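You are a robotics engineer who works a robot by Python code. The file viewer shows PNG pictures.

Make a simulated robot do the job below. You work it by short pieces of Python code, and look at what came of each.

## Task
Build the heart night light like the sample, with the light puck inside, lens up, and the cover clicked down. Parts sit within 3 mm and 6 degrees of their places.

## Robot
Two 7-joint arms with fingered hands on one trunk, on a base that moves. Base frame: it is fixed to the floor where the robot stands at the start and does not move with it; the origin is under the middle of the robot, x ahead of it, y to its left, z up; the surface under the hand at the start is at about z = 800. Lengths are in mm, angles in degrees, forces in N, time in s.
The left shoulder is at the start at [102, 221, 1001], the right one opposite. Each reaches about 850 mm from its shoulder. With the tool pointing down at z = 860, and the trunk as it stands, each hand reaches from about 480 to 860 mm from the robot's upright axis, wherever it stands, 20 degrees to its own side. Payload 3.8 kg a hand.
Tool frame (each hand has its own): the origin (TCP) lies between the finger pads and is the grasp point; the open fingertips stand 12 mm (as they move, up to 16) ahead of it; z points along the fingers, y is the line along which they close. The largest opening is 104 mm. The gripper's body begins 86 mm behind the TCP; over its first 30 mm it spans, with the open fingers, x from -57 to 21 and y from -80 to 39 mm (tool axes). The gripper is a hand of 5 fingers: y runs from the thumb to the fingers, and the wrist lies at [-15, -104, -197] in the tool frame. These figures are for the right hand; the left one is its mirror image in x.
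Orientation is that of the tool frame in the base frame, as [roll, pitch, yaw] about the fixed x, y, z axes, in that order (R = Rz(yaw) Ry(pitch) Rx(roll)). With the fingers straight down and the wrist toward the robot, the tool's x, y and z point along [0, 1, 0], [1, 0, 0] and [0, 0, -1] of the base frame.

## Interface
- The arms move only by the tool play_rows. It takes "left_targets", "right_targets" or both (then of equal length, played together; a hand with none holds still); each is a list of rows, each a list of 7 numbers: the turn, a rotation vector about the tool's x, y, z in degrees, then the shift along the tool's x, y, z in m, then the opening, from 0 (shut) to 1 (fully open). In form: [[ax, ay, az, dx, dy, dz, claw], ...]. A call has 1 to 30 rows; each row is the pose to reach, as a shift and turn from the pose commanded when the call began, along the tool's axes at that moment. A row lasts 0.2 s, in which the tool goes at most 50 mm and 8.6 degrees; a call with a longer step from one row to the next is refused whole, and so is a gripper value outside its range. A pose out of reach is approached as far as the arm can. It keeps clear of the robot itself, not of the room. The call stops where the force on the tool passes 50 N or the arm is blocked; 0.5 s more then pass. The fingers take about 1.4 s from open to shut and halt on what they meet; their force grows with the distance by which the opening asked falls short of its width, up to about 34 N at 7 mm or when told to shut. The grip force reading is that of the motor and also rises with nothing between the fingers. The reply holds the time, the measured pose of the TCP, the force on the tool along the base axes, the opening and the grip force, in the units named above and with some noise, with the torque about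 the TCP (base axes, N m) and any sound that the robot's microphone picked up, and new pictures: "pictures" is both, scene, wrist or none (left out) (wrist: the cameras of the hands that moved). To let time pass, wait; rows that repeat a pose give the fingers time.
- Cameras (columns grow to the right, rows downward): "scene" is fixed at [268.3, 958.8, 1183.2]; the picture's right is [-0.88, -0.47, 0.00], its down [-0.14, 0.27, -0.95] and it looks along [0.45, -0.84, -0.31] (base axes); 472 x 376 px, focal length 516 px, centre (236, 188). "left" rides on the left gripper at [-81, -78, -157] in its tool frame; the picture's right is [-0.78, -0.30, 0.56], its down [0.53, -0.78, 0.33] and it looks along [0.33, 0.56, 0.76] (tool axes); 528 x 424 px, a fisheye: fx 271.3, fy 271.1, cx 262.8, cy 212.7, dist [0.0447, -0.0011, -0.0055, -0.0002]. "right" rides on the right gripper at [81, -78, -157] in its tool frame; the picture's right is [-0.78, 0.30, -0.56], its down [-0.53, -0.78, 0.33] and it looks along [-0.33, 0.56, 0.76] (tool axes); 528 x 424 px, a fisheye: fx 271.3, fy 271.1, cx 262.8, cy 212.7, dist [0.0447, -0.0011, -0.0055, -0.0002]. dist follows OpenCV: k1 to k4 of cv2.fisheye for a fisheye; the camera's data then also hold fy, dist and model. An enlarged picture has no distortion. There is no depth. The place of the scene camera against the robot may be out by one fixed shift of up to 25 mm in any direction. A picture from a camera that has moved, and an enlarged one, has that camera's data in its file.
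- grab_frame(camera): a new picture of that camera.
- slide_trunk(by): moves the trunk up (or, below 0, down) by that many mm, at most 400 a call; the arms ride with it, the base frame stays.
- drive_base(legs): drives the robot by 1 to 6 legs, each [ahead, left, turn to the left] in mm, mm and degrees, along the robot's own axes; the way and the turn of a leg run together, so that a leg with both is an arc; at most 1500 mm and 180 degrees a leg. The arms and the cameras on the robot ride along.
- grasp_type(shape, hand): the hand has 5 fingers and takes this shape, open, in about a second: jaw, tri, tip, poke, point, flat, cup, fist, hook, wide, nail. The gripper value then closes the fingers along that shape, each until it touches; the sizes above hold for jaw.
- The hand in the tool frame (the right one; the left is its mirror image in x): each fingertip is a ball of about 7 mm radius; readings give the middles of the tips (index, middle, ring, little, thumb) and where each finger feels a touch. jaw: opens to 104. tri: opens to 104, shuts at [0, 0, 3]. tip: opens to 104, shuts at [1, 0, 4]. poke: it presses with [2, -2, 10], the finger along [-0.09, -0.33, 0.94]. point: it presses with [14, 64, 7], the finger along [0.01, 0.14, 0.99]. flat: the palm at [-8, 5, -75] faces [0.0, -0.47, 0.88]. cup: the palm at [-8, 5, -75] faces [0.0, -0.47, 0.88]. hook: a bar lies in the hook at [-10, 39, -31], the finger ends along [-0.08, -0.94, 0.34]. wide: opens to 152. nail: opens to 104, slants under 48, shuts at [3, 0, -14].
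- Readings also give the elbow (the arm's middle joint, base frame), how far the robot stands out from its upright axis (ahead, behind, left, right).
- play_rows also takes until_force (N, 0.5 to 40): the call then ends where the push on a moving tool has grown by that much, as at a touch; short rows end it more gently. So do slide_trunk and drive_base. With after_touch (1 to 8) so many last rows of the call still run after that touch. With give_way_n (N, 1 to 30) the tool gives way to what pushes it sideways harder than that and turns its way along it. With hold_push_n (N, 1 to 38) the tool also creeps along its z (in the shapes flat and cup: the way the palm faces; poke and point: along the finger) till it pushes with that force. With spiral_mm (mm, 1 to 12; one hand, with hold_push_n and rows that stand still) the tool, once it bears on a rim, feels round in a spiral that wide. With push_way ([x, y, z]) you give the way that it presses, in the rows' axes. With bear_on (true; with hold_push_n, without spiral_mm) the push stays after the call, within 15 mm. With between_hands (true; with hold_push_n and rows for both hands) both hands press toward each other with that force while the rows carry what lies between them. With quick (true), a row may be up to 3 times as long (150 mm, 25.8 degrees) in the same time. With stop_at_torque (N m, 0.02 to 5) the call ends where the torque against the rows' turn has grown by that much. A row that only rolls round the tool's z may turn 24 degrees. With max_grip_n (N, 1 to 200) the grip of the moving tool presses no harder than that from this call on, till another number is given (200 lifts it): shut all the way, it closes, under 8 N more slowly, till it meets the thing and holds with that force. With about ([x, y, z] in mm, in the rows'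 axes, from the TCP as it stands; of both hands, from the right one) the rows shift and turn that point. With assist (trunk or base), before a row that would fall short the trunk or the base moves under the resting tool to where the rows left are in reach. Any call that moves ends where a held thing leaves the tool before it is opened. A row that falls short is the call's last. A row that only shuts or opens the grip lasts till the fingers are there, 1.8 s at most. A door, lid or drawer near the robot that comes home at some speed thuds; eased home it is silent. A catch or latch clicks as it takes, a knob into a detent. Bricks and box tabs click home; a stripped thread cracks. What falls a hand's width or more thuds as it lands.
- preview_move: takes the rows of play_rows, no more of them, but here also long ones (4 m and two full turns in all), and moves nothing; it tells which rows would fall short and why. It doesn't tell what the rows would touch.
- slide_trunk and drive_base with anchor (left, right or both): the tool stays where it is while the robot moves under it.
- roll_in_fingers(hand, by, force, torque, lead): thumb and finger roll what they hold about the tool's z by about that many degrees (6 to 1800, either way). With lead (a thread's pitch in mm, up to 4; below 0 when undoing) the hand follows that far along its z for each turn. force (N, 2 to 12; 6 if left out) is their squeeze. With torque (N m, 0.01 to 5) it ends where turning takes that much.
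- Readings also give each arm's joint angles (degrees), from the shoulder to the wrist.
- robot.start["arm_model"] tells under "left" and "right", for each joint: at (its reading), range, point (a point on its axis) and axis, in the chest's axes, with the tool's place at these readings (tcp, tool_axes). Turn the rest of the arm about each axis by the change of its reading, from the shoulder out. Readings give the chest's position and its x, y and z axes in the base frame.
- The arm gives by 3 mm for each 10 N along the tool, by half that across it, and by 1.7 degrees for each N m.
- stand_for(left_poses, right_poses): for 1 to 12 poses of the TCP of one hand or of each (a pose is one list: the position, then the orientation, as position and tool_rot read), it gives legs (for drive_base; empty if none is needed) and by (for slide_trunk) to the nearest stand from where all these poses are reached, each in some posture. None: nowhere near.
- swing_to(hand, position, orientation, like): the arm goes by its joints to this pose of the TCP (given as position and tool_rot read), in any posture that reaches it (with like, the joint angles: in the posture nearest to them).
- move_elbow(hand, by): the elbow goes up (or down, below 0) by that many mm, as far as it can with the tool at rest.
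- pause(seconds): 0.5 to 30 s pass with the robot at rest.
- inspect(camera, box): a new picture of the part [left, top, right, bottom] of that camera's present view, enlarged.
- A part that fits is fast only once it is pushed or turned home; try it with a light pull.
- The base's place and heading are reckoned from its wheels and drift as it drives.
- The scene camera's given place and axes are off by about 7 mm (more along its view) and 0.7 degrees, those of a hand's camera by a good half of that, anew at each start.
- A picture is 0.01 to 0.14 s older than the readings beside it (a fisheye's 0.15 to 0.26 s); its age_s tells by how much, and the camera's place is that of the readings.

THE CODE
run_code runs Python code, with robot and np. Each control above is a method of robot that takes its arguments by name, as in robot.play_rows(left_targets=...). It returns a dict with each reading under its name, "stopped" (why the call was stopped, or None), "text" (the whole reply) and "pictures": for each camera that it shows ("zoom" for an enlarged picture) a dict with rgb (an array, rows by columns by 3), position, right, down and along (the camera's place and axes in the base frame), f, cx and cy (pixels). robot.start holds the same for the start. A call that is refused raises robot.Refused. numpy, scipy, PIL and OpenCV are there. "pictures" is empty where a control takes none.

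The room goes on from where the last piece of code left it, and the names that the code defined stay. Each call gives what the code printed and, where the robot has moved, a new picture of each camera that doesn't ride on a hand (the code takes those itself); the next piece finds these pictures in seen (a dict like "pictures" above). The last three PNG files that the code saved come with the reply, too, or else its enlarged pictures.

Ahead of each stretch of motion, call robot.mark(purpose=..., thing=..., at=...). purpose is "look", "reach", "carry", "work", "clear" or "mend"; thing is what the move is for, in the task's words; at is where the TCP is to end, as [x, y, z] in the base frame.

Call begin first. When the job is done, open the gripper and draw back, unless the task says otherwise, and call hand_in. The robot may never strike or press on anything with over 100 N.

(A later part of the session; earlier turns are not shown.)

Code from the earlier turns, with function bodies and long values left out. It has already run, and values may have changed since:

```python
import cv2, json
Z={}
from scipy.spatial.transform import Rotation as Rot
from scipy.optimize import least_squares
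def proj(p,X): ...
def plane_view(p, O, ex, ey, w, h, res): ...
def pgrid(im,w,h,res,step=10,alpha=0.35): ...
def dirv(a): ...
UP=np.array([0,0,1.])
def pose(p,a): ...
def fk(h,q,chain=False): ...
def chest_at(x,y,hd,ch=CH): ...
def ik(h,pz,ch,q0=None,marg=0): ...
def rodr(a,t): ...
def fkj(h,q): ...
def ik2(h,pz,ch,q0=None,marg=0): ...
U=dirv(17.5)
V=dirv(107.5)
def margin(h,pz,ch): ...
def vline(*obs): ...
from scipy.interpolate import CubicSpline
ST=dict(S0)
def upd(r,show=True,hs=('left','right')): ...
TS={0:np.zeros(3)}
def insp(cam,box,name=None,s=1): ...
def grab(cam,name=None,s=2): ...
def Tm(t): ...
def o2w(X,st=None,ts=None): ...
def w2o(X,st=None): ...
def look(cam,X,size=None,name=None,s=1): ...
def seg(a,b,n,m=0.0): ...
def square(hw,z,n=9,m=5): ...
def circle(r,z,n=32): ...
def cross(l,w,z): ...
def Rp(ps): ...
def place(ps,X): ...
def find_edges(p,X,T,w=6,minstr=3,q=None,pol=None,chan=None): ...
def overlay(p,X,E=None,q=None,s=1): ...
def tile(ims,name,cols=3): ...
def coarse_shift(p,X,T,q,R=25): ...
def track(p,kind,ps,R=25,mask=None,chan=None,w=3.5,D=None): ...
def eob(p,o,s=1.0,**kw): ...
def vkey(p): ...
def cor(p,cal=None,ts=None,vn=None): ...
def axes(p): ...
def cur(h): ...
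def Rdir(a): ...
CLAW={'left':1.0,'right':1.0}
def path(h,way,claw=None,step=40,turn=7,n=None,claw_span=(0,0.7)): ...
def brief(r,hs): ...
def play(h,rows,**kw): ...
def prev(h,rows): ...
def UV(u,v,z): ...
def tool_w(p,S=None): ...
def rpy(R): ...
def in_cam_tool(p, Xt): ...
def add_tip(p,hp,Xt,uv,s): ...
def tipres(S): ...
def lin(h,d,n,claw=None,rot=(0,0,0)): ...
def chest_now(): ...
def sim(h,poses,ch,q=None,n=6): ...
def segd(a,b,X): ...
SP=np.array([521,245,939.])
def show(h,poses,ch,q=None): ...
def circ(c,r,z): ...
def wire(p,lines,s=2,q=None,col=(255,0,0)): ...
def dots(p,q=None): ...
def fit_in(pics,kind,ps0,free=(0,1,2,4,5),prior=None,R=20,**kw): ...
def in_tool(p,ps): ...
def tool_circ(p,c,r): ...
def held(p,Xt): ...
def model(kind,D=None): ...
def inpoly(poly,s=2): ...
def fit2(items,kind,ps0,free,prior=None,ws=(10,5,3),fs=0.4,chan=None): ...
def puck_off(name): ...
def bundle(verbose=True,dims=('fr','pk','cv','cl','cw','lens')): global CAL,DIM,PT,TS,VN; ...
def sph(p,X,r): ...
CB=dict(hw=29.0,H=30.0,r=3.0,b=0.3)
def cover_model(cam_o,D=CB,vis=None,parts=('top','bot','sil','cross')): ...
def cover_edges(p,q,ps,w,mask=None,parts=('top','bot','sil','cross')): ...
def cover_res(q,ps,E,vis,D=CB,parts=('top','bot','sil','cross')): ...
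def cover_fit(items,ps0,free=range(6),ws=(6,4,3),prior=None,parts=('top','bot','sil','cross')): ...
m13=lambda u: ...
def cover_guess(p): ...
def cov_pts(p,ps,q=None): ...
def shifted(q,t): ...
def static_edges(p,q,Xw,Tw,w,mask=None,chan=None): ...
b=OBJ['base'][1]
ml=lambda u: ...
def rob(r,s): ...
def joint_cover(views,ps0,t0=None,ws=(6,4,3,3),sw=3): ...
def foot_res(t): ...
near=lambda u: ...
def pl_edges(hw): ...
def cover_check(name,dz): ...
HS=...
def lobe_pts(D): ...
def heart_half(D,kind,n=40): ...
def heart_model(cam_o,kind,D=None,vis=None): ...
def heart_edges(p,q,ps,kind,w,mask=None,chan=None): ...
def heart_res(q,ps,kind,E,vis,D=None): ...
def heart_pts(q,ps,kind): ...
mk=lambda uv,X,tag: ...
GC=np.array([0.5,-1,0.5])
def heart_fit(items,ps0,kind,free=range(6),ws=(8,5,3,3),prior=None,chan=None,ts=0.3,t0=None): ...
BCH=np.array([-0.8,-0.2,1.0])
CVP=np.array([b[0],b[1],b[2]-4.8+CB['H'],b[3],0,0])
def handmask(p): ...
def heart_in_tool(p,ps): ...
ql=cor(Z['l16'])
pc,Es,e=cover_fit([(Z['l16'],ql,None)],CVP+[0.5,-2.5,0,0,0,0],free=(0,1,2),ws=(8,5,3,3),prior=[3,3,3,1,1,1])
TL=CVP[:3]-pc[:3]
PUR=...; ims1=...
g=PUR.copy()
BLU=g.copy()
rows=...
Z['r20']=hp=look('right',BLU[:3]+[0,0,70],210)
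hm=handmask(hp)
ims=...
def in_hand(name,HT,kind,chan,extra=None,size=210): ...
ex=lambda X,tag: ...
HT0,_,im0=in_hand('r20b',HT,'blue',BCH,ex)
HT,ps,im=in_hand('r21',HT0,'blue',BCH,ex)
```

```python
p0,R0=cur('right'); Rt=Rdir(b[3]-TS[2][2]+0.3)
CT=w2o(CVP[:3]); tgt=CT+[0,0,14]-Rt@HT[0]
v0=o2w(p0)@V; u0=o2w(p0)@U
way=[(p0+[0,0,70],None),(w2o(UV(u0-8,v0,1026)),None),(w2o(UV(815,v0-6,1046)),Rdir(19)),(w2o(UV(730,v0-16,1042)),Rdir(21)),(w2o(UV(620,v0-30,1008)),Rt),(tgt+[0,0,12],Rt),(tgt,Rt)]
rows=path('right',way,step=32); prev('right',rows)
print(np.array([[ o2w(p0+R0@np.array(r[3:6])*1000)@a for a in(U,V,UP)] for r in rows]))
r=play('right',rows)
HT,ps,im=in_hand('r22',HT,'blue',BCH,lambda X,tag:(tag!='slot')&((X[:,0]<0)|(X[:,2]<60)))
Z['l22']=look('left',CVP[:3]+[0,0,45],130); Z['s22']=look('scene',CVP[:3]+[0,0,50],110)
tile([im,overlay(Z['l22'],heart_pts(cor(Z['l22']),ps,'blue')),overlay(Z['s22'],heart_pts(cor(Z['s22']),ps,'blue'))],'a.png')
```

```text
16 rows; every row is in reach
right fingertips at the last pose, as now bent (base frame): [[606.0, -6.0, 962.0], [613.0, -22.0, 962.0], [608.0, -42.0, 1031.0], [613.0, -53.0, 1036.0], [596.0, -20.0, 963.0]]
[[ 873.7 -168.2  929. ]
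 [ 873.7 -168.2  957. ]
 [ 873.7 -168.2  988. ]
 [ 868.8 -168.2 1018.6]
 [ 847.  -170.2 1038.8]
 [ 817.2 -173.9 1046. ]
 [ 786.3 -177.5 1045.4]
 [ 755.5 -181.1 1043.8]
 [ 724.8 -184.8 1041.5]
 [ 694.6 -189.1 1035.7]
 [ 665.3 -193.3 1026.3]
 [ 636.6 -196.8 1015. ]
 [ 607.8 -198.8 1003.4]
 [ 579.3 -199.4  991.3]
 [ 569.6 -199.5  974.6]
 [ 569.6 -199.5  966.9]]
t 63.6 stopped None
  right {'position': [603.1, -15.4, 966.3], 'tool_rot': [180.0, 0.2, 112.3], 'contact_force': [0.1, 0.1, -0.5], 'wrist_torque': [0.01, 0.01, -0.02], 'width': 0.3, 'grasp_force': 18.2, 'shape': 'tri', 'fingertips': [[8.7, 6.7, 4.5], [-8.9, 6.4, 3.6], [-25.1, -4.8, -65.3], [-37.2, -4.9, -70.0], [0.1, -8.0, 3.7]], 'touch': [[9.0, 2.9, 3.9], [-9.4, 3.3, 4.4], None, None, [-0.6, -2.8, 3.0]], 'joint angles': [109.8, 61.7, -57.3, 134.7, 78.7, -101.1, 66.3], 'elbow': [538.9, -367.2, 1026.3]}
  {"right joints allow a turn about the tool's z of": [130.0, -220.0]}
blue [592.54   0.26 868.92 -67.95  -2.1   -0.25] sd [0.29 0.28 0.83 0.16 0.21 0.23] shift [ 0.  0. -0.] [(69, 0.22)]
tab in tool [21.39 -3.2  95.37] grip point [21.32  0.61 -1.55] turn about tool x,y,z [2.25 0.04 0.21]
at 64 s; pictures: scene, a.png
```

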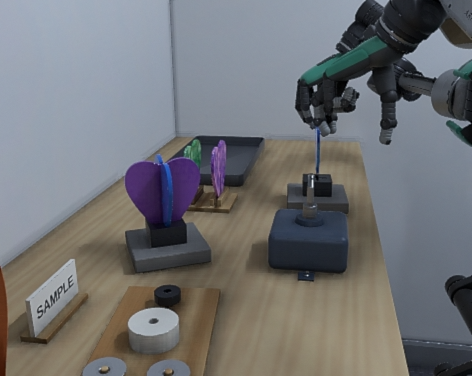

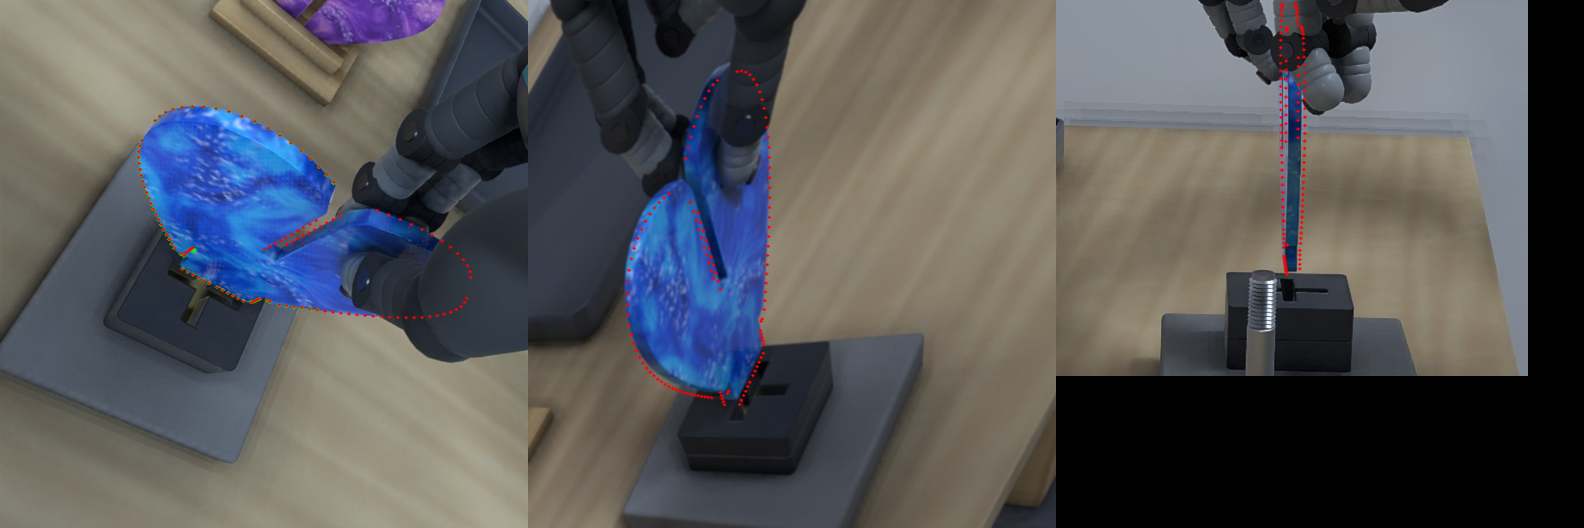

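```python
def heart_poly(q,ps,grow=0):
    Pp=lobe_pts(HS); s=np.concatenate([[0],np.cumsum(np.linalg.norm(np.diff(Pp,axis=0),axis=1))]); c=CubicSpline(s,Pp,bc_type='natural')(np.linspace(0,s[-1],40))
    half=np.vstack([[[0,0],[HS['tw'],0],[HS['tw'],HS['tz']]],c]); o=np.vstack([half,half[::-1]*[-1,1]])
    return [proj(q,place(ps,np.stack([o[:,0],np.full(len(o),y),o[:,1]],1))).astype(np.float32).reshape(-1,1,2) for y in(-3,0,3)]
def outside(polys,uv,d=4):
    return np.array([all(cv2.pointPolygonTest(c,(float(a),float(b_)),True)<-d for c in polys) for a,b_ in uv])
def spindle_free(p,uv):
    if p['cam']!='scene': return np.ones(len(uv),bool)
    q=cor(p); a=proj(q,SP)[0]; k=p['f']/760
    return ~((np.abs(uv[:,0]-a[0]+0.03*(uv[:,1]-a[1]))<6.5*k+3)&(uv[:,1]>a[1]-4*k))
CAMT={'left':np.array([*TL,0,0,0]),'scene':np.zeros(6),'right':np.zeros(6)}
def joint_heart(views,ps0,kind,chan,t0,ws=(7,5,3,3),other=None,free=range(6),prior=None,show=True):
    ps=np.array(ps0,float); ks=list(views); t={k:t0[k].copy() for k in ks}; free=list(free); nf=len(free)
    for w in ws:
        M=[]
        for k in ks:
            for it in views[k]:
                p,hmask,usec=it[:3]; q=shifted(cor(p),t[k]); polys=heart_poly(q,ps)+(heart_poly(q,other) if other is not None else [])
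                hmk=handmask(p) if k=='right' else (lambda uv:np.ones(len(uv),bool))
                HE=None if hmask is False else heart_edges(p,q,ps,kind,w,lambda uv,X,tag:hmask(uv,X,tag)&hmk(uv)&spindle_free(p,uv),chan)
                CE=cover_edges(p,q,CVP,w,lambda uv:outside(polys,uv)&hmk(uv)&spindle_free(p,uv)) if usec else None
                OE=heart_edges(p,q,other,'blue',w,lambda uv,X,tag:it[3](uv,X,tag)&outside(polys[:3],uv)&hmk(uv)&spindle_free(p,uv),BCH) if len(it)>3 else None
                M.append((k,p,*[e if e is not None and len(e[0][0]) else None for e in(HE,CE,OE)]))
        def f(x,det=False):
            a=ps.copy(); a[free]=x[:nf]; tt={k:x[nf+6*i:nf+6+6*i] for i,k in enumerate(ks)}; r=[];D=[]
            for k,p,HE,CE,OE in M:
                q=shifted(cor(p),tt[k])
                if HE: e=heart_res(q,a,kind,HE[0],HE[1]); r.append(rob(e,0.5*w/3)*0.5); D.append((k,'h',len(e),round(float(np.median(np.abs(e))),2)))
                if OE: e=heart_res(q,other,'blue',OE[0],OE[1]); r.append(rob(e,0.5*w/3)*0.5); D.append((k,'o',len(e),round(float(np.median(np.abs(e))),2)))
                if CE:
                    E,co,tag=CE; e=cover_res(q,CVP,E,co,CB)*np.array([{'topn':0.35,'cross':0.6}.get(t_,1) for t_ in tag[E[0]]])
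                    r.append(rob(e,0.5*w/3)*0.5); D.append((k,'c',len(e),round(float(np.median(np.abs(e))),2)))
            for k in ks: r.append(tt[k]/([0.5]*3+[0.002]*3 if k=='scene' else [2.]*3+[0.12]*3)*0.4)
            if prior is not None: r.append((a-np.array(ps0))/np.array(prior)*0.4)
            return D if det else np.concatenate(r)
        s=least_squares(f,np.concatenate([ps[free]]+[t[k] for k in ks]),x_scale='jac')
        ps[free]=s.x[:nf]; t={k:s.x[nf+6*i:nf+6+6*i] for i,k in enumerate(ks)}
    sd=np.sqrt(np.diag(np.linalg.pinv(s.jac.T@s.jac)))[:nf]*0.4; ims=[]
    for k,p,HE,CE,OE in M:
        q=shifted(cor(p),t[k]); X=[np.zeros((0,3))];uv=[np.zeros((0,2))]
        if HE: X.append(heart_pts(q,ps,kind)[HE[0][0]]); uv.append(HE[0][1])
        if OE: X.append(heart_pts(q,other,'blue')[OE[0][0]]); uv.append(OE[0][1])
        if CE: X.append(cov_pts(p,CVP,q)[CE[0][0]]); uv.append(CE[0][1])
        ims.append(overlay(p,np.vstack(X),(None,np.vstack(uv)),q=q))
    if show:
        with np.printoptions(precision=2): print('pose',ps,'sd',sd,'\n',t,'\n',f(s.x,True))
    return ps,t,ims
def blue_views(zoff):
    c=CVP[:3]+[0,0,zoff*0.5]
    rz=look('right',c,100); rw=look('right',CVP[:3]+[0,0,zoff+55],230); lz=look('left',c,75); lw=look('left',CVP[:3]+[0,0,zoff+40],130); sz=look('scene',CVP[:3]+[0,0,zoff*0.5+8],70)
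    ns=lambda uv,X,tag:(tag!='slot')
    return {'right':[(rz,ns,True),(rw,lambda uv,X,tag:(tag=='lobe')&((X[:,0]<0)|(X[:,2]<60)),False)],
            'left':[(lz,ns,True),(lw,lambda uv,X,tag:(tag=='lobe')&(((X[:,0]<-20))|(X[:,2]<80)),False)],
            'scene':[(sz,False,True)]},sz
views,sz=blue_views(14)
g=ps+[0,0,1.5,0,0,0]
t0=dict(CAMT); t0['right']=np.array([0,0,1.5,0,0,0.])
ps,t,ims=joint_heart(views,g,'blue',BCH,t0,ws=(10,6,4,3,3))
def edge_on(sz,ps,t):
    q=shifted(cor(sz),t['scene']); L=[place(ps,np.array([[x,y,0],[x,y,16]])) for x in(-18,) for y in(-2.95,2.95)]+[place(ps,np.array([[-24,y,16],[-36.4,y,33.6],[-45.9,y,48.6]])) for y in(-2.95,2.95)]+[place(ps,np.array([[-18,-2.95,0],[-18,2.95,0]]))]
    return wire(sz,L,2,q)
tile(ims[:4],'a.png',2); tile([edge_on(sz,ps,t)],'b.png')
def report(ps,yaw):
    R=cur('right')[1]; d=(CVP[:3]-ps[:3])@R
    rv=np.degrees(Rot.from_matrix(rodr(UP,np.radians(yaw))@Rp(ps).T).as_rotvec())@R
    with np.printoptions(precision=2): print('slot - tab, tool axes',d,' turn needed, tool axes',rv)
    return d,rv
d,rv=report(ps,CVP[3]-90)
```

```text
pose [593.43   1.17 870.8  -67.94  -2.03  -0.29] sd [0.14 0.13 0.27 0.09 0.1  0.11] 
 {'right': array([ 0.27,  0.22,  2.17,  0.17, -0.11,  0.11]), 'left': array([ 0.93,  1.4 , -1.61, -0.14,  0.17,  0.14]), 'scene': array([ 0.05,  0.17,  0.19, -0.  , -0.  ,  0.  ])} 
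 [('right', 'h', 43, 0.3), ('right', 'c', 85, 0.27), ('right', 'h', 46, 0.23), ('left', 'h', 55, 0.4), ('left', 'c', 112, 0.31), ('left', 'h', 54, 0.26), ('scene', 'c', 105, 0.3)]
slot - tab, tool axes [-0.91 -0.24 14.19]  turn needed, tool axes [-2.03  0.28 -0.16]
at 64 s; pictures: a.png, b.png
```

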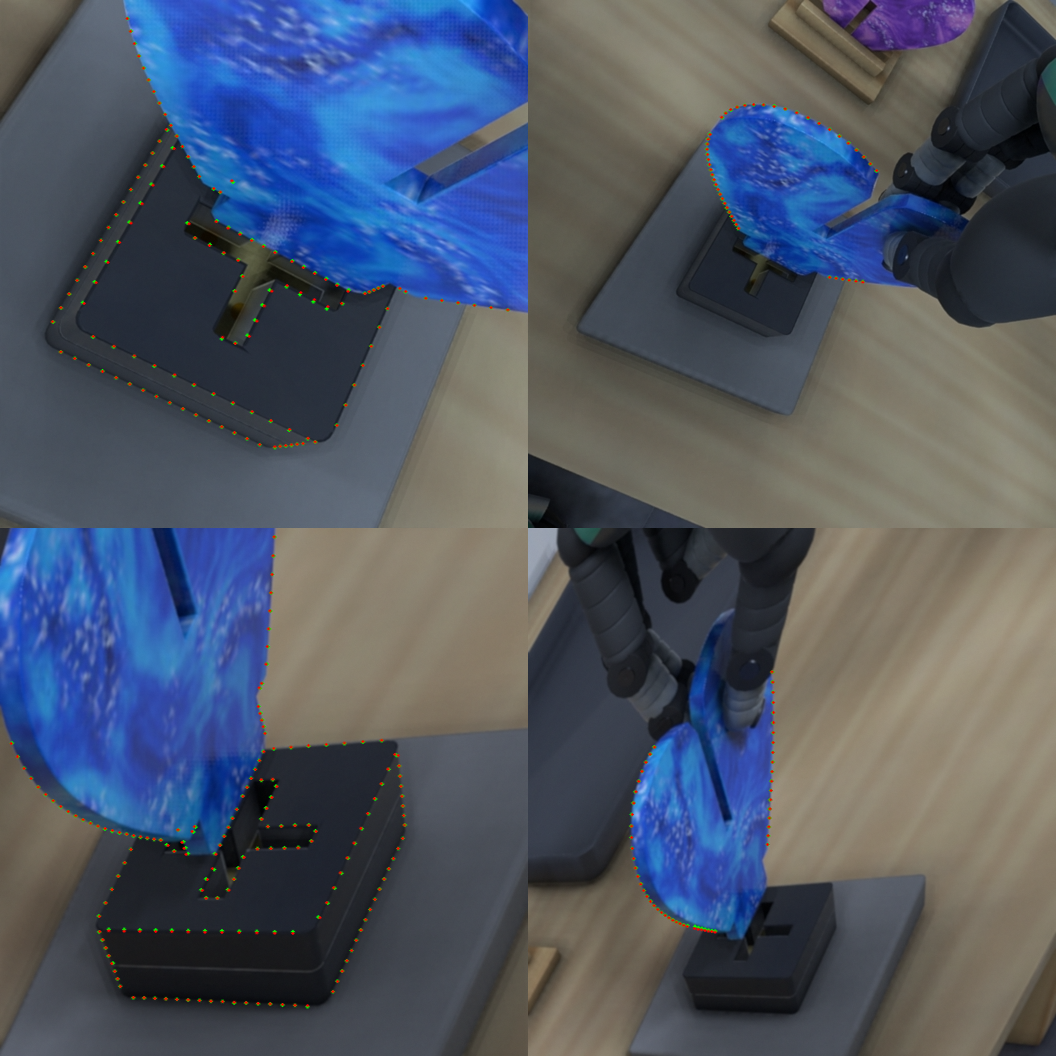

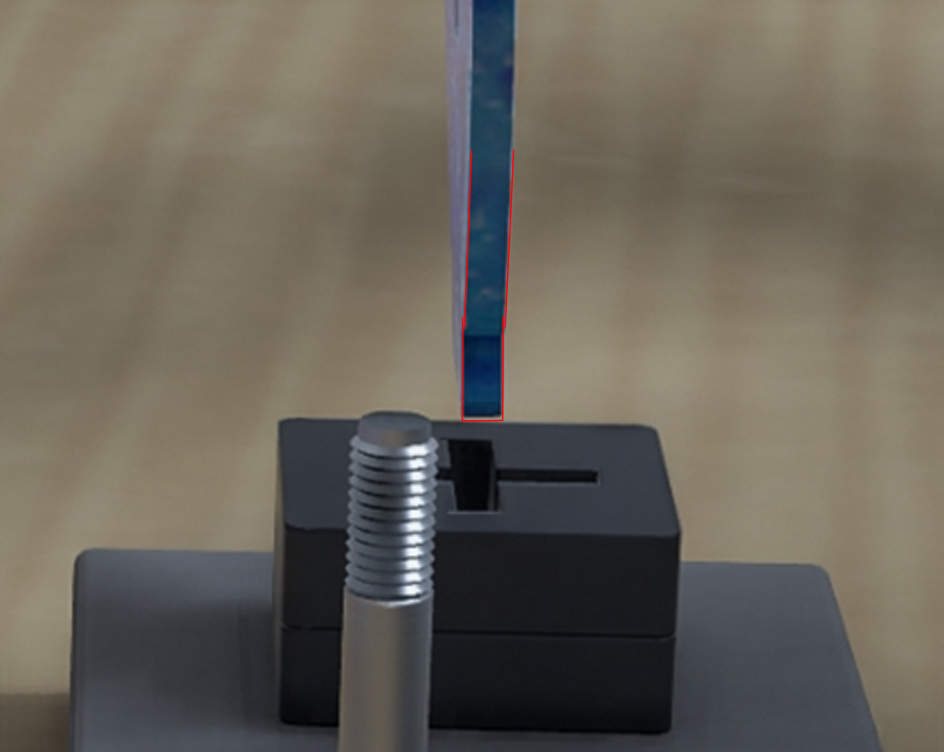

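```python
c=place(ps,np.array([-18,0,6.]))
zz={'right':look('right',c,44),'left':look('left',c,36),'scene':look('scene',c,30)}
ims=[]
for k,p in zz.items():
    q=shifted(cor(p),t[k]); im=np.asarray(p['rgb']).astype(float); im=np.clip(im*1.5,0,255).astype(np.uint8); p2=dict(p); p2['rgb']=im
    pts=place(ps,np.array([[x,y,z] for x,z in((-18,0),(-18,16),(-24,16)) for y in(-2.95,2.95)]))
    ims.append(overlay(p2,pts,q=q,s=1.25 if 0 else 1))
tile([cv2.resize(i,None,fx=1.25,fy=1.25) for i in ims],'a.png')
```

```text
at 64 s; pictures: a.png
```

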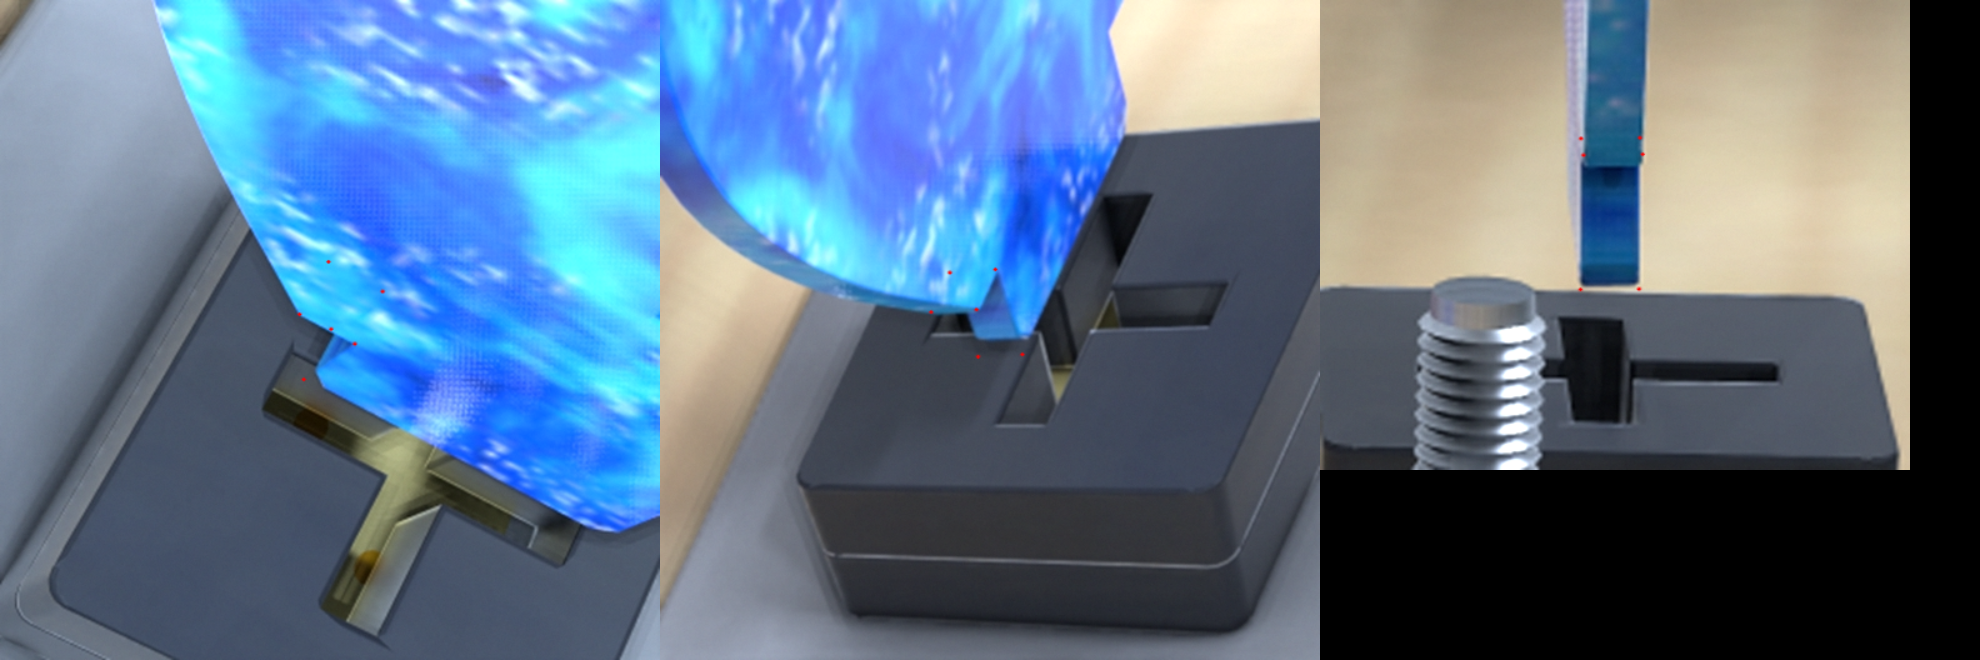

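```python
def about_rows(h,pt,d,rv,n,claw=None):
    v=np.minimum(1,np.minimum((np.arange(n)+0.8)/1.6,(n-np.arange(n)-0.4)/2.0)); c=np.cumsum(v)/v.sum(); pt=np.array(pt,float); rows=[]
    for k in c:
        r_=np.array(rv,float)*k; s_=np.array(d,float)*k+pt-Rot.from_rotvec(np.radians(r_)).apply(pt)
        rows.append([*r_.tolist(),*(s_/1000).tolist(),CLAW[h] if claw is None else claw])
    return rows
r=play('right',about_rows('right',HT[0],[-0.65,-0.24,11.7],rv,3))
views,sz=blue_views(2)
g=np.array([*(CVP[:3]+[0,0,2.5]),CVP[3]-90,0,0])
p0=grab('right'); o,R=tool_w(p0); t['right']=np.array([*(g[:3]-(o+R@HT[0]))*[1,1,1],0,0,0])
ps,t,ims=joint_heart(views,g,'blue',BCH,t,ws=(8,5,3,3))
tile(ims[:4],'a.png',2); tile([edge_on(sz,ps,t)],'b.png'); d,rv=report(ps,CVP[3]-90)
```

```text
t 64.5 stopped None
  right {'position': [600.4, -20.7, 954.7], 'tool_rot': [178.1, -0.4, 112.7], 'contact_force': [-0.4, -0.1, -0.8], 'wrist_torque': [0.0, -0.01, 0.0], 'width': 0.4, 'grasp_force': 17.9, 'shape': 'tri', 'fingertips': [[7.1, 6.9, 4.2], [-8.9, 6.4, 3.6], [-25.1, -4.2, -65.1], [-37.2, -4.9, -70.0], [0.1, -8.0, 3.7]], 'touch': [[8.0, 1.9, 3.5], [-9.3, 2.3, 4.0], None, None, [-0.5, -3.7, 3.1]], 'joint angles': [107.8, 64.7, -57.1, 138.2, 76.8, -98.2, 67.0], 'elbow': [529.4, -378.9, 1017.5]}
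  {"right joints allow a turn about the tool's z of": [120.0, -220.0]}
pose [594.52  -1.18 859.72 -69.47  -0.62  -0.65] sd [0.14 0.13 0.27 0.09 0.1  0.11] 
 {'right': array([ 2.14, -1.02,  2.43, -0.  , -0.04,  0.19]), 'left': array([ 0.83,  1.22, -1.06, -0.03,  0.14, -0.03]), 'scene': array([ 0.06,  0.18,  0.2 , -0.  , -0.  ,  0.  ])} 
 [('right', 'h', 44, 0.45), ('right', 'c', 86, 0.28), ('right', 'h', 45, 0.24), ('left', 'h', 65, 0.46), ('left', 'c', 104, 0.33), ('left', 'h', 54, 0.21), ('scene', 'c', 89, 0.32)]
slot - tab, tool axes [ 1.61 -0.45  3.1 ]  turn needed, tool axes [-0.63  0.69 -1.68]
at 65 s; pictures: scene, a.png, b.png
```

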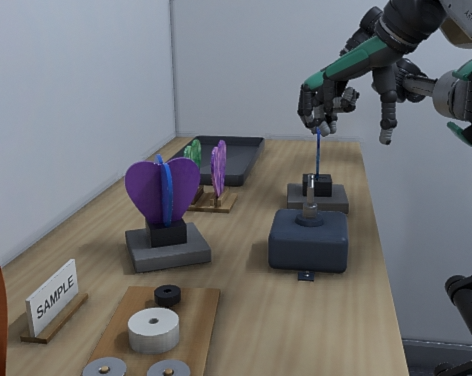

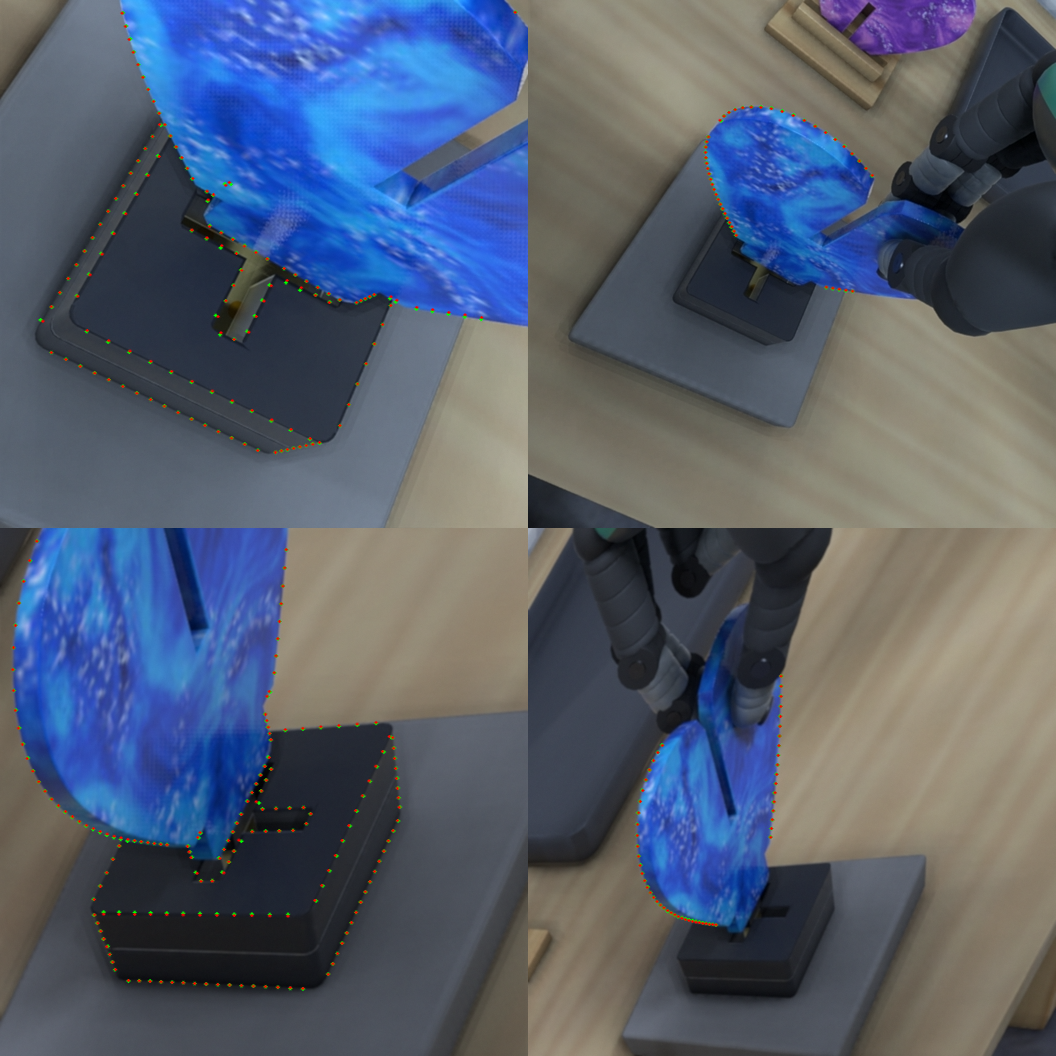

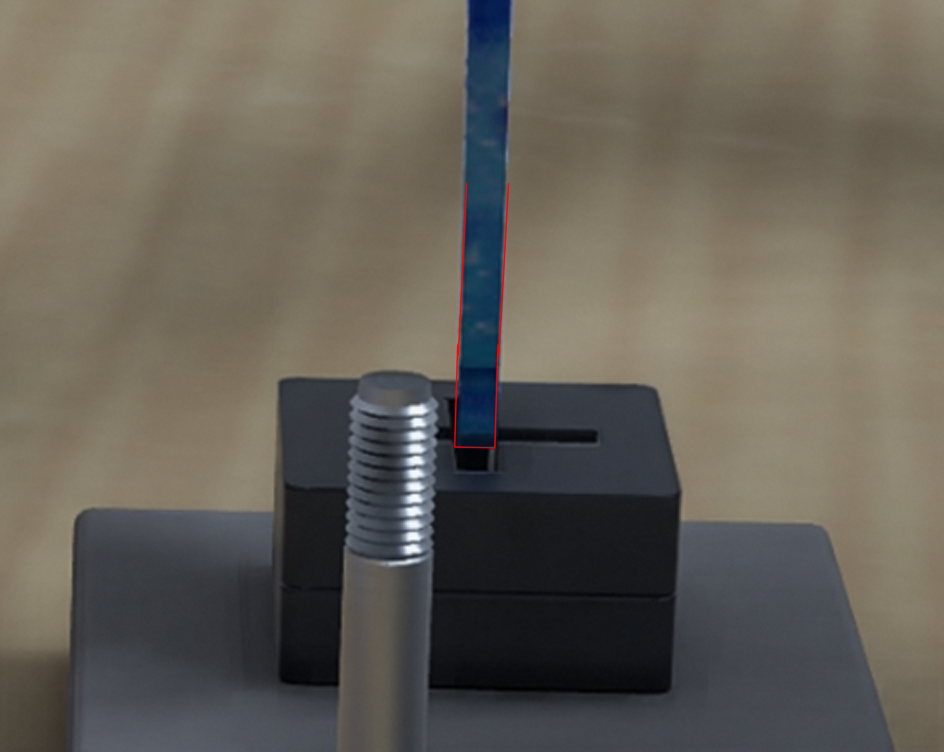

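```python
R=cur('right')[1]; dn=-UP@R
tab=HT[0]+[-1.5,0,0]; dl=d-dn*(d@dn); dl[0]-=0.1
rows=about_rows('right',tab,dl+dn*1.0,rv,2)
for z in (2.5,4.5,7,10,13,16,18.5,20.5,22):
    rows.append(about_rows('right',tab,dl+dn*z,rv,1)[0])
z0=ST['right_position'][2]
r=play('right',rows,until_force=3); print('sunk',z0-r['right_position'][2])
sz=look('scene',CVP[:3]+[0,0,10],70); lz=look('left',CVP[:3]+[0,0,5],75); rz=look('right',CVP[:3],100)
tile([wire(p,[],1) for p in(sz,lz,rz)],'a.png')
```

```text
t 67.2 stopped stopped in row 11 (right hand): the force on the tool changed by as much as was asked; the commanded pose now lies on the row's line, as far along as the tool got
  right {'position': [599.0, -18.7, 936.7], 'tool_rot': [177.5, -0.8, 114.1], 'contact_force': [-0.2, -0.4, 0.5], 'wrist_torque': [-0.02, -0.03, -0.02], 'width': 0.3, 'grasp_force': 17.6, 'shape': 'tri', 'fingertips': [[9.1, 6.7, 3.6], [-8.9, 6.4, 3.6], [-25.1, -4.2, -65.1], [-37.2, -4.9, -70.0], [0.1, -8.0, 3.7]], 'touch': [[8.4, 2.6, 4.0], [-9.5, 1.8, 4.6], None, None, [0.1, -3.5, 3.5]], 'joint angles': [104.7, 67.4, -57.5, 140.7, 74.6, -94.3, 66.3], 'elbow': [518.6, -389.6, 1012.8]}
  {"right joints allow a turn about the tool's z of": [120.0, -230.0], 'stopped in row 11 (right hand)': "the force on the tool changed by as much as was asked; the commanded pose now lies on the row's line, as far along as the tool got"}
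sunk 18.0
at 67 s; pictures: scene, a.png
```

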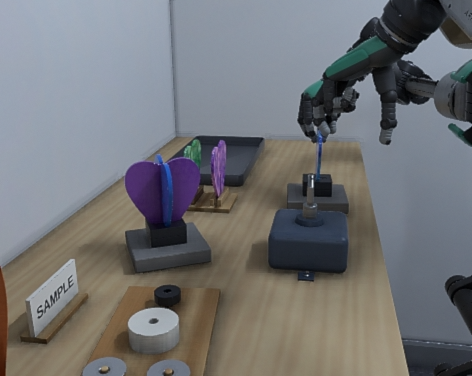

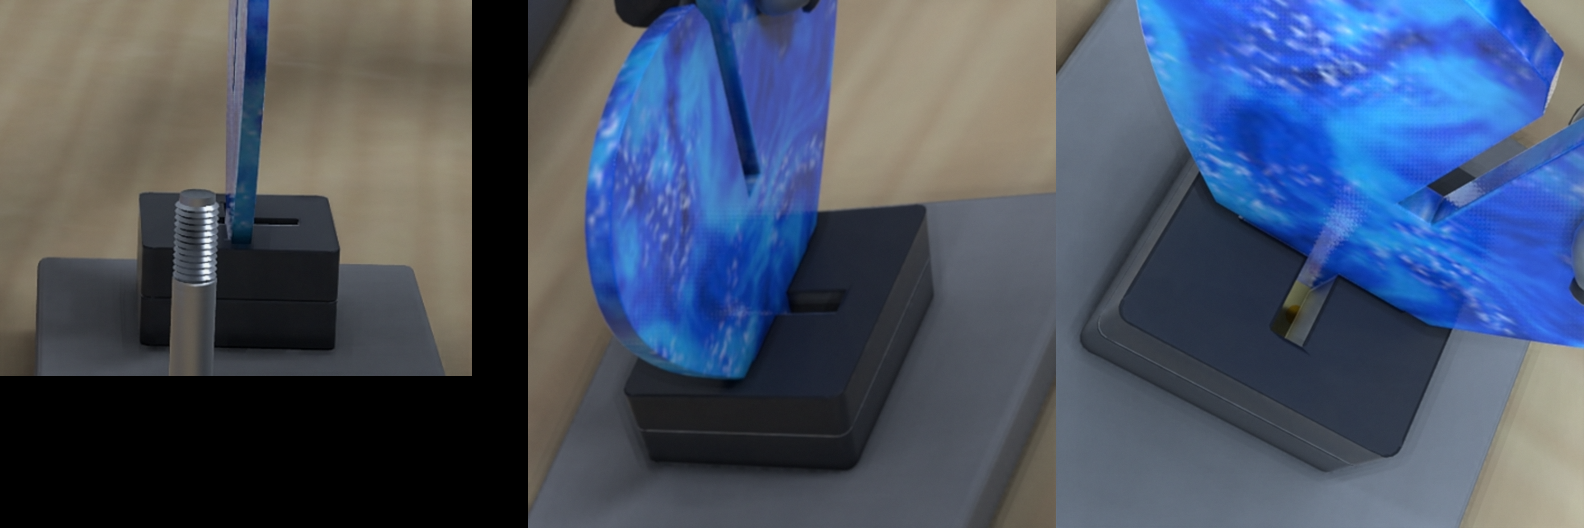

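```python
views,sz=blue_views(-15)
for k in('right','left'): views[k]=[(p,(lambda m:(lambda uv,X,tag:m(uv,X,tag)&(tag=='lobe')&(X[:,2]>18)))(m),c) for p,m,c in views[k]]
def heart_poly(q,ps,grow=0):
    Pp=lobe_pts(HS); s=np.concatenate([[0],np.cumsum(np.linalg.norm(np.diff(Pp,axis=0),axis=1))]); c=CubicSpline(s,Pp,bc_type='natural')(np.linspace(0,s[-1],40))
    zb=float(np.clip(CVP[2]-ps[2],0,15.9))
    half=np.vstack([[[0,zb],[HS['tw'],zb],[HS['tw'],HS['tz']]],c]); o=np.vstack([half,half[::-1]*[-1,1]])
    return [proj(q,place(ps,np.stack([o[:,0],np.full(len(o),y),o[:,1]],1))).astype(np.float32).reshape(-1,1,2) for y in(-3,0,3)]
g=np.array([*(CVP[:3]+[0,0,-15]),CVP[3]-90,0.5,0])
p0=grab('right'); o,R=tool_w(p0); t['right']=np.array([*(g[:3]-(o+R@HT[0])),0,0,0])
ps,t,ims=joint_heart(views,g,'blue',BCH,t,ws=(8,5,3,3)); d,rv=report(ps,CVP[3]-90)
tile(ims[:4],'a.png',2); tile([edge_on(sz,ps,t)],'b.png')
```

```text
pose [593.38   0.25 840.97 -68.08   0.09   0.16] sd [0.14 0.26 0.34 0.1  0.14 0.18] 
 {'right': array([ 0.64, -0.51,  0.86,  0.09, -0.06,  0.1 ]), 'left': array([ 0.72,  1.7 , -1.03, -0.09,  0.2 ,  0.08]), 'scene': array([ 0.06,  0.18,  0.2 , -0.  , -0.  ,  0.  ])} 
 [('right', 'h', 23, 0.1), ('right', 'c', 68, 0.28), ('right', 'h', 46, 0.18), ('left', 'h', 47, 0.26), ('left', 'c', 89, 0.28), ('left', 'h', 53, 0.21), ('scene', 'c', 84, 0.33)]
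slot - tab, tool axes [  0.08   0.84 -15.63]  turn needed, tool axes [ 0.09 -0.14 -0.31]
at 67 s; pictures: a.png, b.png
```

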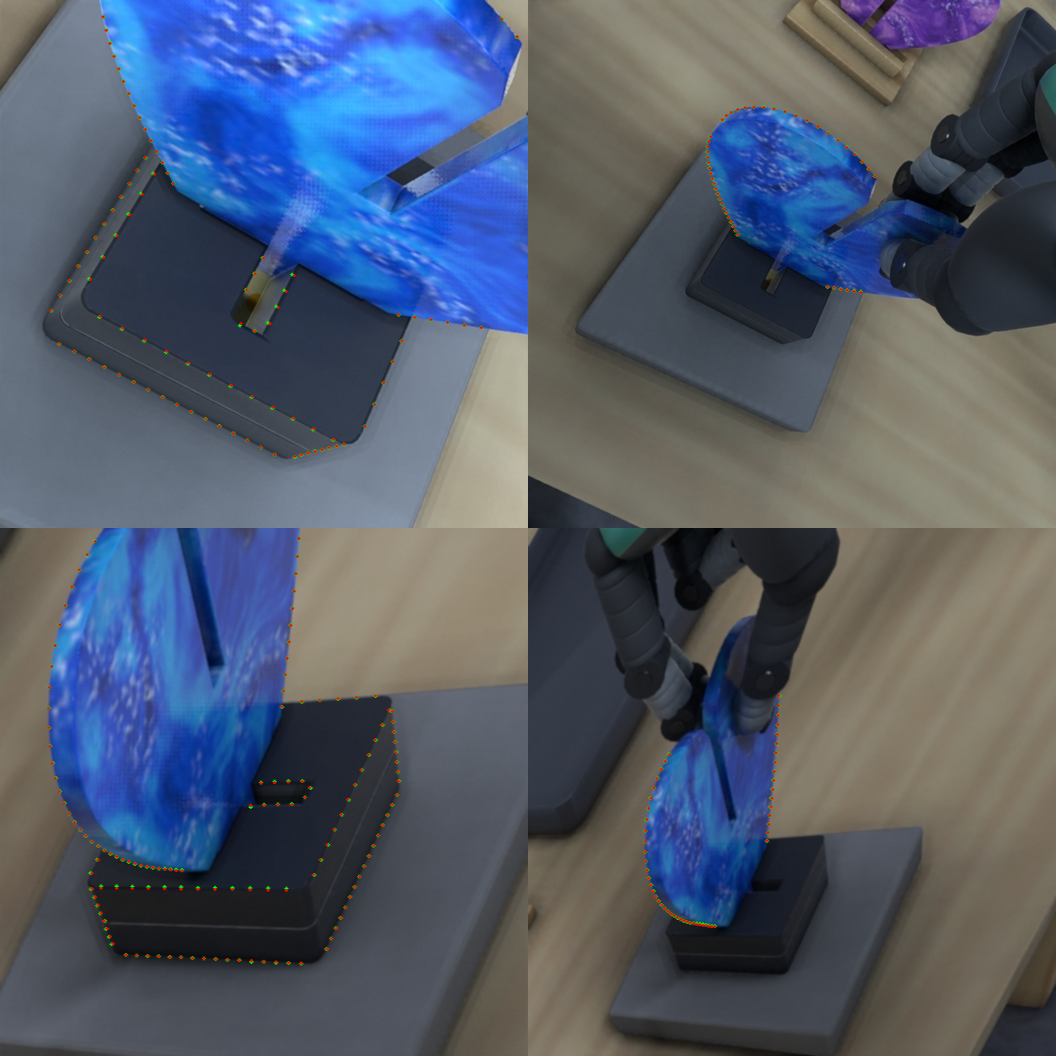

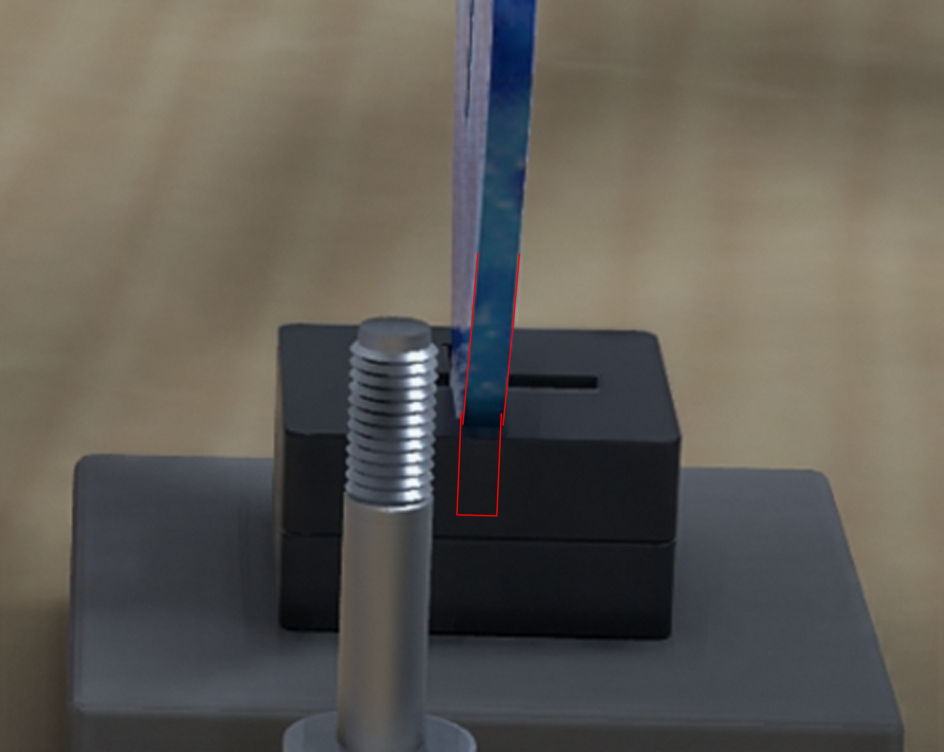

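```python
BSEAT=ps.copy(); CAMT=dict(t)
p0,R0=cur('right')
robot.mark(purpose='clear',thing='blue heart',at=[float(p0[0]),float(p0[1]),float(p0[2]+45)])
r=play('right',[[0,0,0,0,0,0,0.27]])
gp=w2o(place(PUR,np.array([27,0,97.5]))); Rt=Rdir(PUR[3]+90-TS[2][2])
robot.mark(purpose='reach',thing='purple heart',at=[float(v) for v in gp])
p0,R0=cur('right')
rows=path('right',[(p0+[0,0,38],None),(p0+(gp-p0)*[0.25,0.25,0]+[0,0,58],None),(p0+(gp-p0)*[0.8,0.8,0]+[0,0,40],Rt),(gp+[0,0,42],Rt)],step=38)
prev('right',rows); r=play('right',rows)
Z['r25']=hp=look('right',PUR[:3]+[0,0,75],190); hm=handmask(hp); Z['s25']=look('scene',PUR[:3]+[0,0,110],79)
ps,ims=heart_fit([(hp,cor(hp),lambda uv,X,tag:(X[:,2]>22)&hm(uv)&(tag=='lobe'))],PUR,'purple',free=(0,1,2),ws=(12,8,5,3,3),chan=GC,ts=0.001)
HT=heart_in_tool(hp,ps); o,R=tool_w(hp); print('grip point',(place(ps,np.array([27,0,97.5]))-o)@R)
tile([ims[0],wire(Z['s25'],[sph(Z['s25'],X,7) for X in in_cam_tool(hp,np.array(ST['right_fingertips'])[[0,1,4]])+(PUR[:3]-ps[:3])],1),wire(look('left',CVP[:3]+[0,0,40],130),[],1)],'a.png')
```

```text
t 68.8 stopped None
  right {'position': [599.0, -18.8, 936.3], 'tool_rot': [177.5, -0.8, 114.1], 'contact_force': [-0.6, -0.6, 0.6], 'mean force': [0.07, 0.09, 0.38], 'wrist_torque': [0.01, 0.02, 0.0], 'width': 26.7, 'grasp_force': 0.0, 'shape': 'tri', 'fingertips': [[7.5, 20.6, 4.5], [-9.0, 21.9, 3.4], [-25.6, -6.3, -55.4], [-37.2, -8.0, -62.1], [-0.1, -22.1, 3.1]], 'joint angles': [104.6, 67.4, -57.5, 140.7, 74.6, -94.2, 66.3], 'elbow': [518.6, -389.6, 1012.8]}
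  {"right joints allow a turn about the tool's z of": [120.0, -230.0]}
9 rows; every row is in reach
right fingertips at the last pose, as now bent (base frame): [[798.0, 81.0, 944.0], [804.0, 65.0, 944.0], [782.0, 41.0, 1004.0], [785.0, 29.0, 1010.0], [760.0, 60.0, 945.0]]
t 71.0 stopped None
  right {'position': [781.3, 68.9, 948.4], 'tool_rot': [-180.0, -0.2, 108.4], 'contact_force': [0.3, -0.2, 0.8], 'wrist_torque': [-0.02, 0.0, -0.02], 'width': 26.8, 'grasp_force': 0.2, 'shape': 'tri', 'fingertips': [[7.5, 20.6, 4.5], [-9.0, 21.9, 3.4], [-25.2, -7.3, -55.7], [-37.2, -8.0, -62.1], [-0.1, -22.1, 3.1]], 'joint angles': [109.3, 40.2, -67.4, 93.9, 61.9, -90.6, 50.9], 'elbow': [584.5, -265.7, 1015.4]}
  {"right joints allow a turn about the tool's z of": [110.0, -120.0]}
purple [771.76  92.18 805.53 -72.13   0.05   0.15] sd [0.18 0.11 0.51] shift [0. 0. 0.] [(55, 0.17)]
tab in tool [ 25.15  -0.02 142.77] grip point [25.32 -0.18 45.77] turn about tool x,y,z [-0.1 -0.1  0.5]
grip point [-1.7 -0.4 45.2]
at 71 s; pictures: scene, a.png
```

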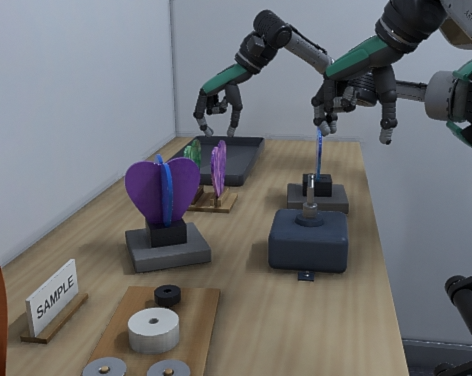

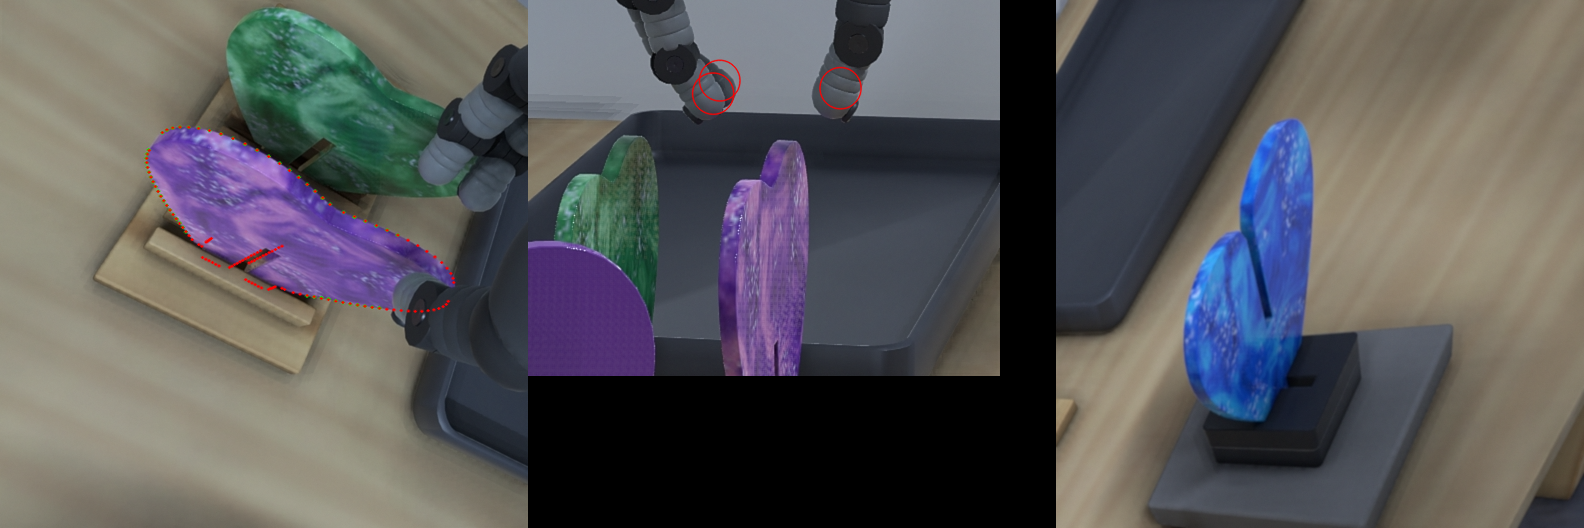

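```python
rows=lin('right',[-1.7,-0.7,44.0],4,claw=0.2,rot=(0,0,0.4))
rows+=[rows[-1][:6]+[0.0]]
r=play('right',rows,max_grip_n=18)
HT=(np.array([27,0,97.5]),np.diag([-1.,1,-1]))
ex=lambda X,tag:(X[:,2]>22)&(tag=='lobe')&((X[:,0]<5)|(X[:,2]<60))
HT0,ps,im0=in_hand('r26',HT,'purple',GC,ex)
if r['stopped'] is None and r['right_grasp_force']>14 and abs(HT0[0][1])<4:
    robot.mark(purpose='carry',thing='purple heart',at=[619.,12.,938.])
    r=play('right',lin('right',[0,0,-11],2))
    HT,ps,im=in_hand('r27',HT0,'purple',GC,ex)
    tile([im0,im,wire(look('scene',[800,100,870],100),[],1)],'a.png')
```

```text
t 73.3 stopped None
  right {'position': [780.1, 67.2, 902.7], 'tool_rot': [179.8, -0.1, 107.9], 'contact_force': [-0.1, -0.7, 0.0], 'wrist_torque': [0.02, -0.03, -0.01], 'width': 0.1, 'grasp_force': 17.8, 'shape': 'tri', 'fingertips': [[9.0, 7.5, 3.6], [-8.9, 7.5, 4.8], [-25.2, -7.2, -56.9], [-36.4, -8.2, -63.4], [0.2, -8.5, 2.3]], 'touch': [[8.8, 3.6, 3.7], [-9.2, 3.8, 3.4], None, None, [-0.2, -3.0, 3.3]], 'joint angles': [104.4, 42.4, -68.7, 97.6, 58.5, -87.2, 53.6], 'elbow': [580.2, -277.7, 997.0]}
  {"right joints allow a turn about the tool's z of": [110.0, -120.0]}
purple [770.26  90.1  808.48 -70.53  -0.48  -0.12] sd [0.26 0.59 0.9  0.14 0.26 0.4 ] shift [ 0.  0. -0.] [(44, 0.13)]
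tab in tool [26.58 -1.31 96.  ] grip point [26.85 -0.25 -0.99] turn about tool x,y,z [ 0.63 -0.15 -1.59]
t 74.3 stopped None
  right {'position': [780.9, 65.6, 915.1], 'tool_rot': [180.0, -0.2, 107.9], 'contact_force': [1.5, -0.7, -0.5], 'wrist_torque': [-0.03, -0.01, 0.01], 'width': 0.1, 'grasp_force': 18.0, 'shape': 'tri', 'fingertips': [[9.0, 7.5, 3.6], [-11.6, 7.4, 4.1], [-23.6, -5.9, -63.4], [-36.4, -7.0, -68.9], [0.1, -7.1, 3.1]], 'touch': [[8.5, 4.5, 4.0], [-11.5, 3.8, 3.3], None, None, [-0.2, -3.2, 3.9]], 'joint angles': [105.3, 41.9, -68.0, 96.8, 59.1, -88.2, 52.9], 'elbow': [584.4, -272.8, 1002.3]}
  {"right joints allow a turn about the tool's z of": [110.0, -120.0]}
purple [773.34  91.07 817.18 -71.44  -0.26   0.24] sd [0.5  1.1  1.77 0.42 0.48 0.71] shift [-0. -0.  0.] [(33, 0.62)]
tab in tool [26.26 -0.2  97.21] grip point [25.75  0.41  0.22] turn about tool x,y,z [ 0.36  0.31 -0.62]
at 74 s; pictures: scene, a.png
```

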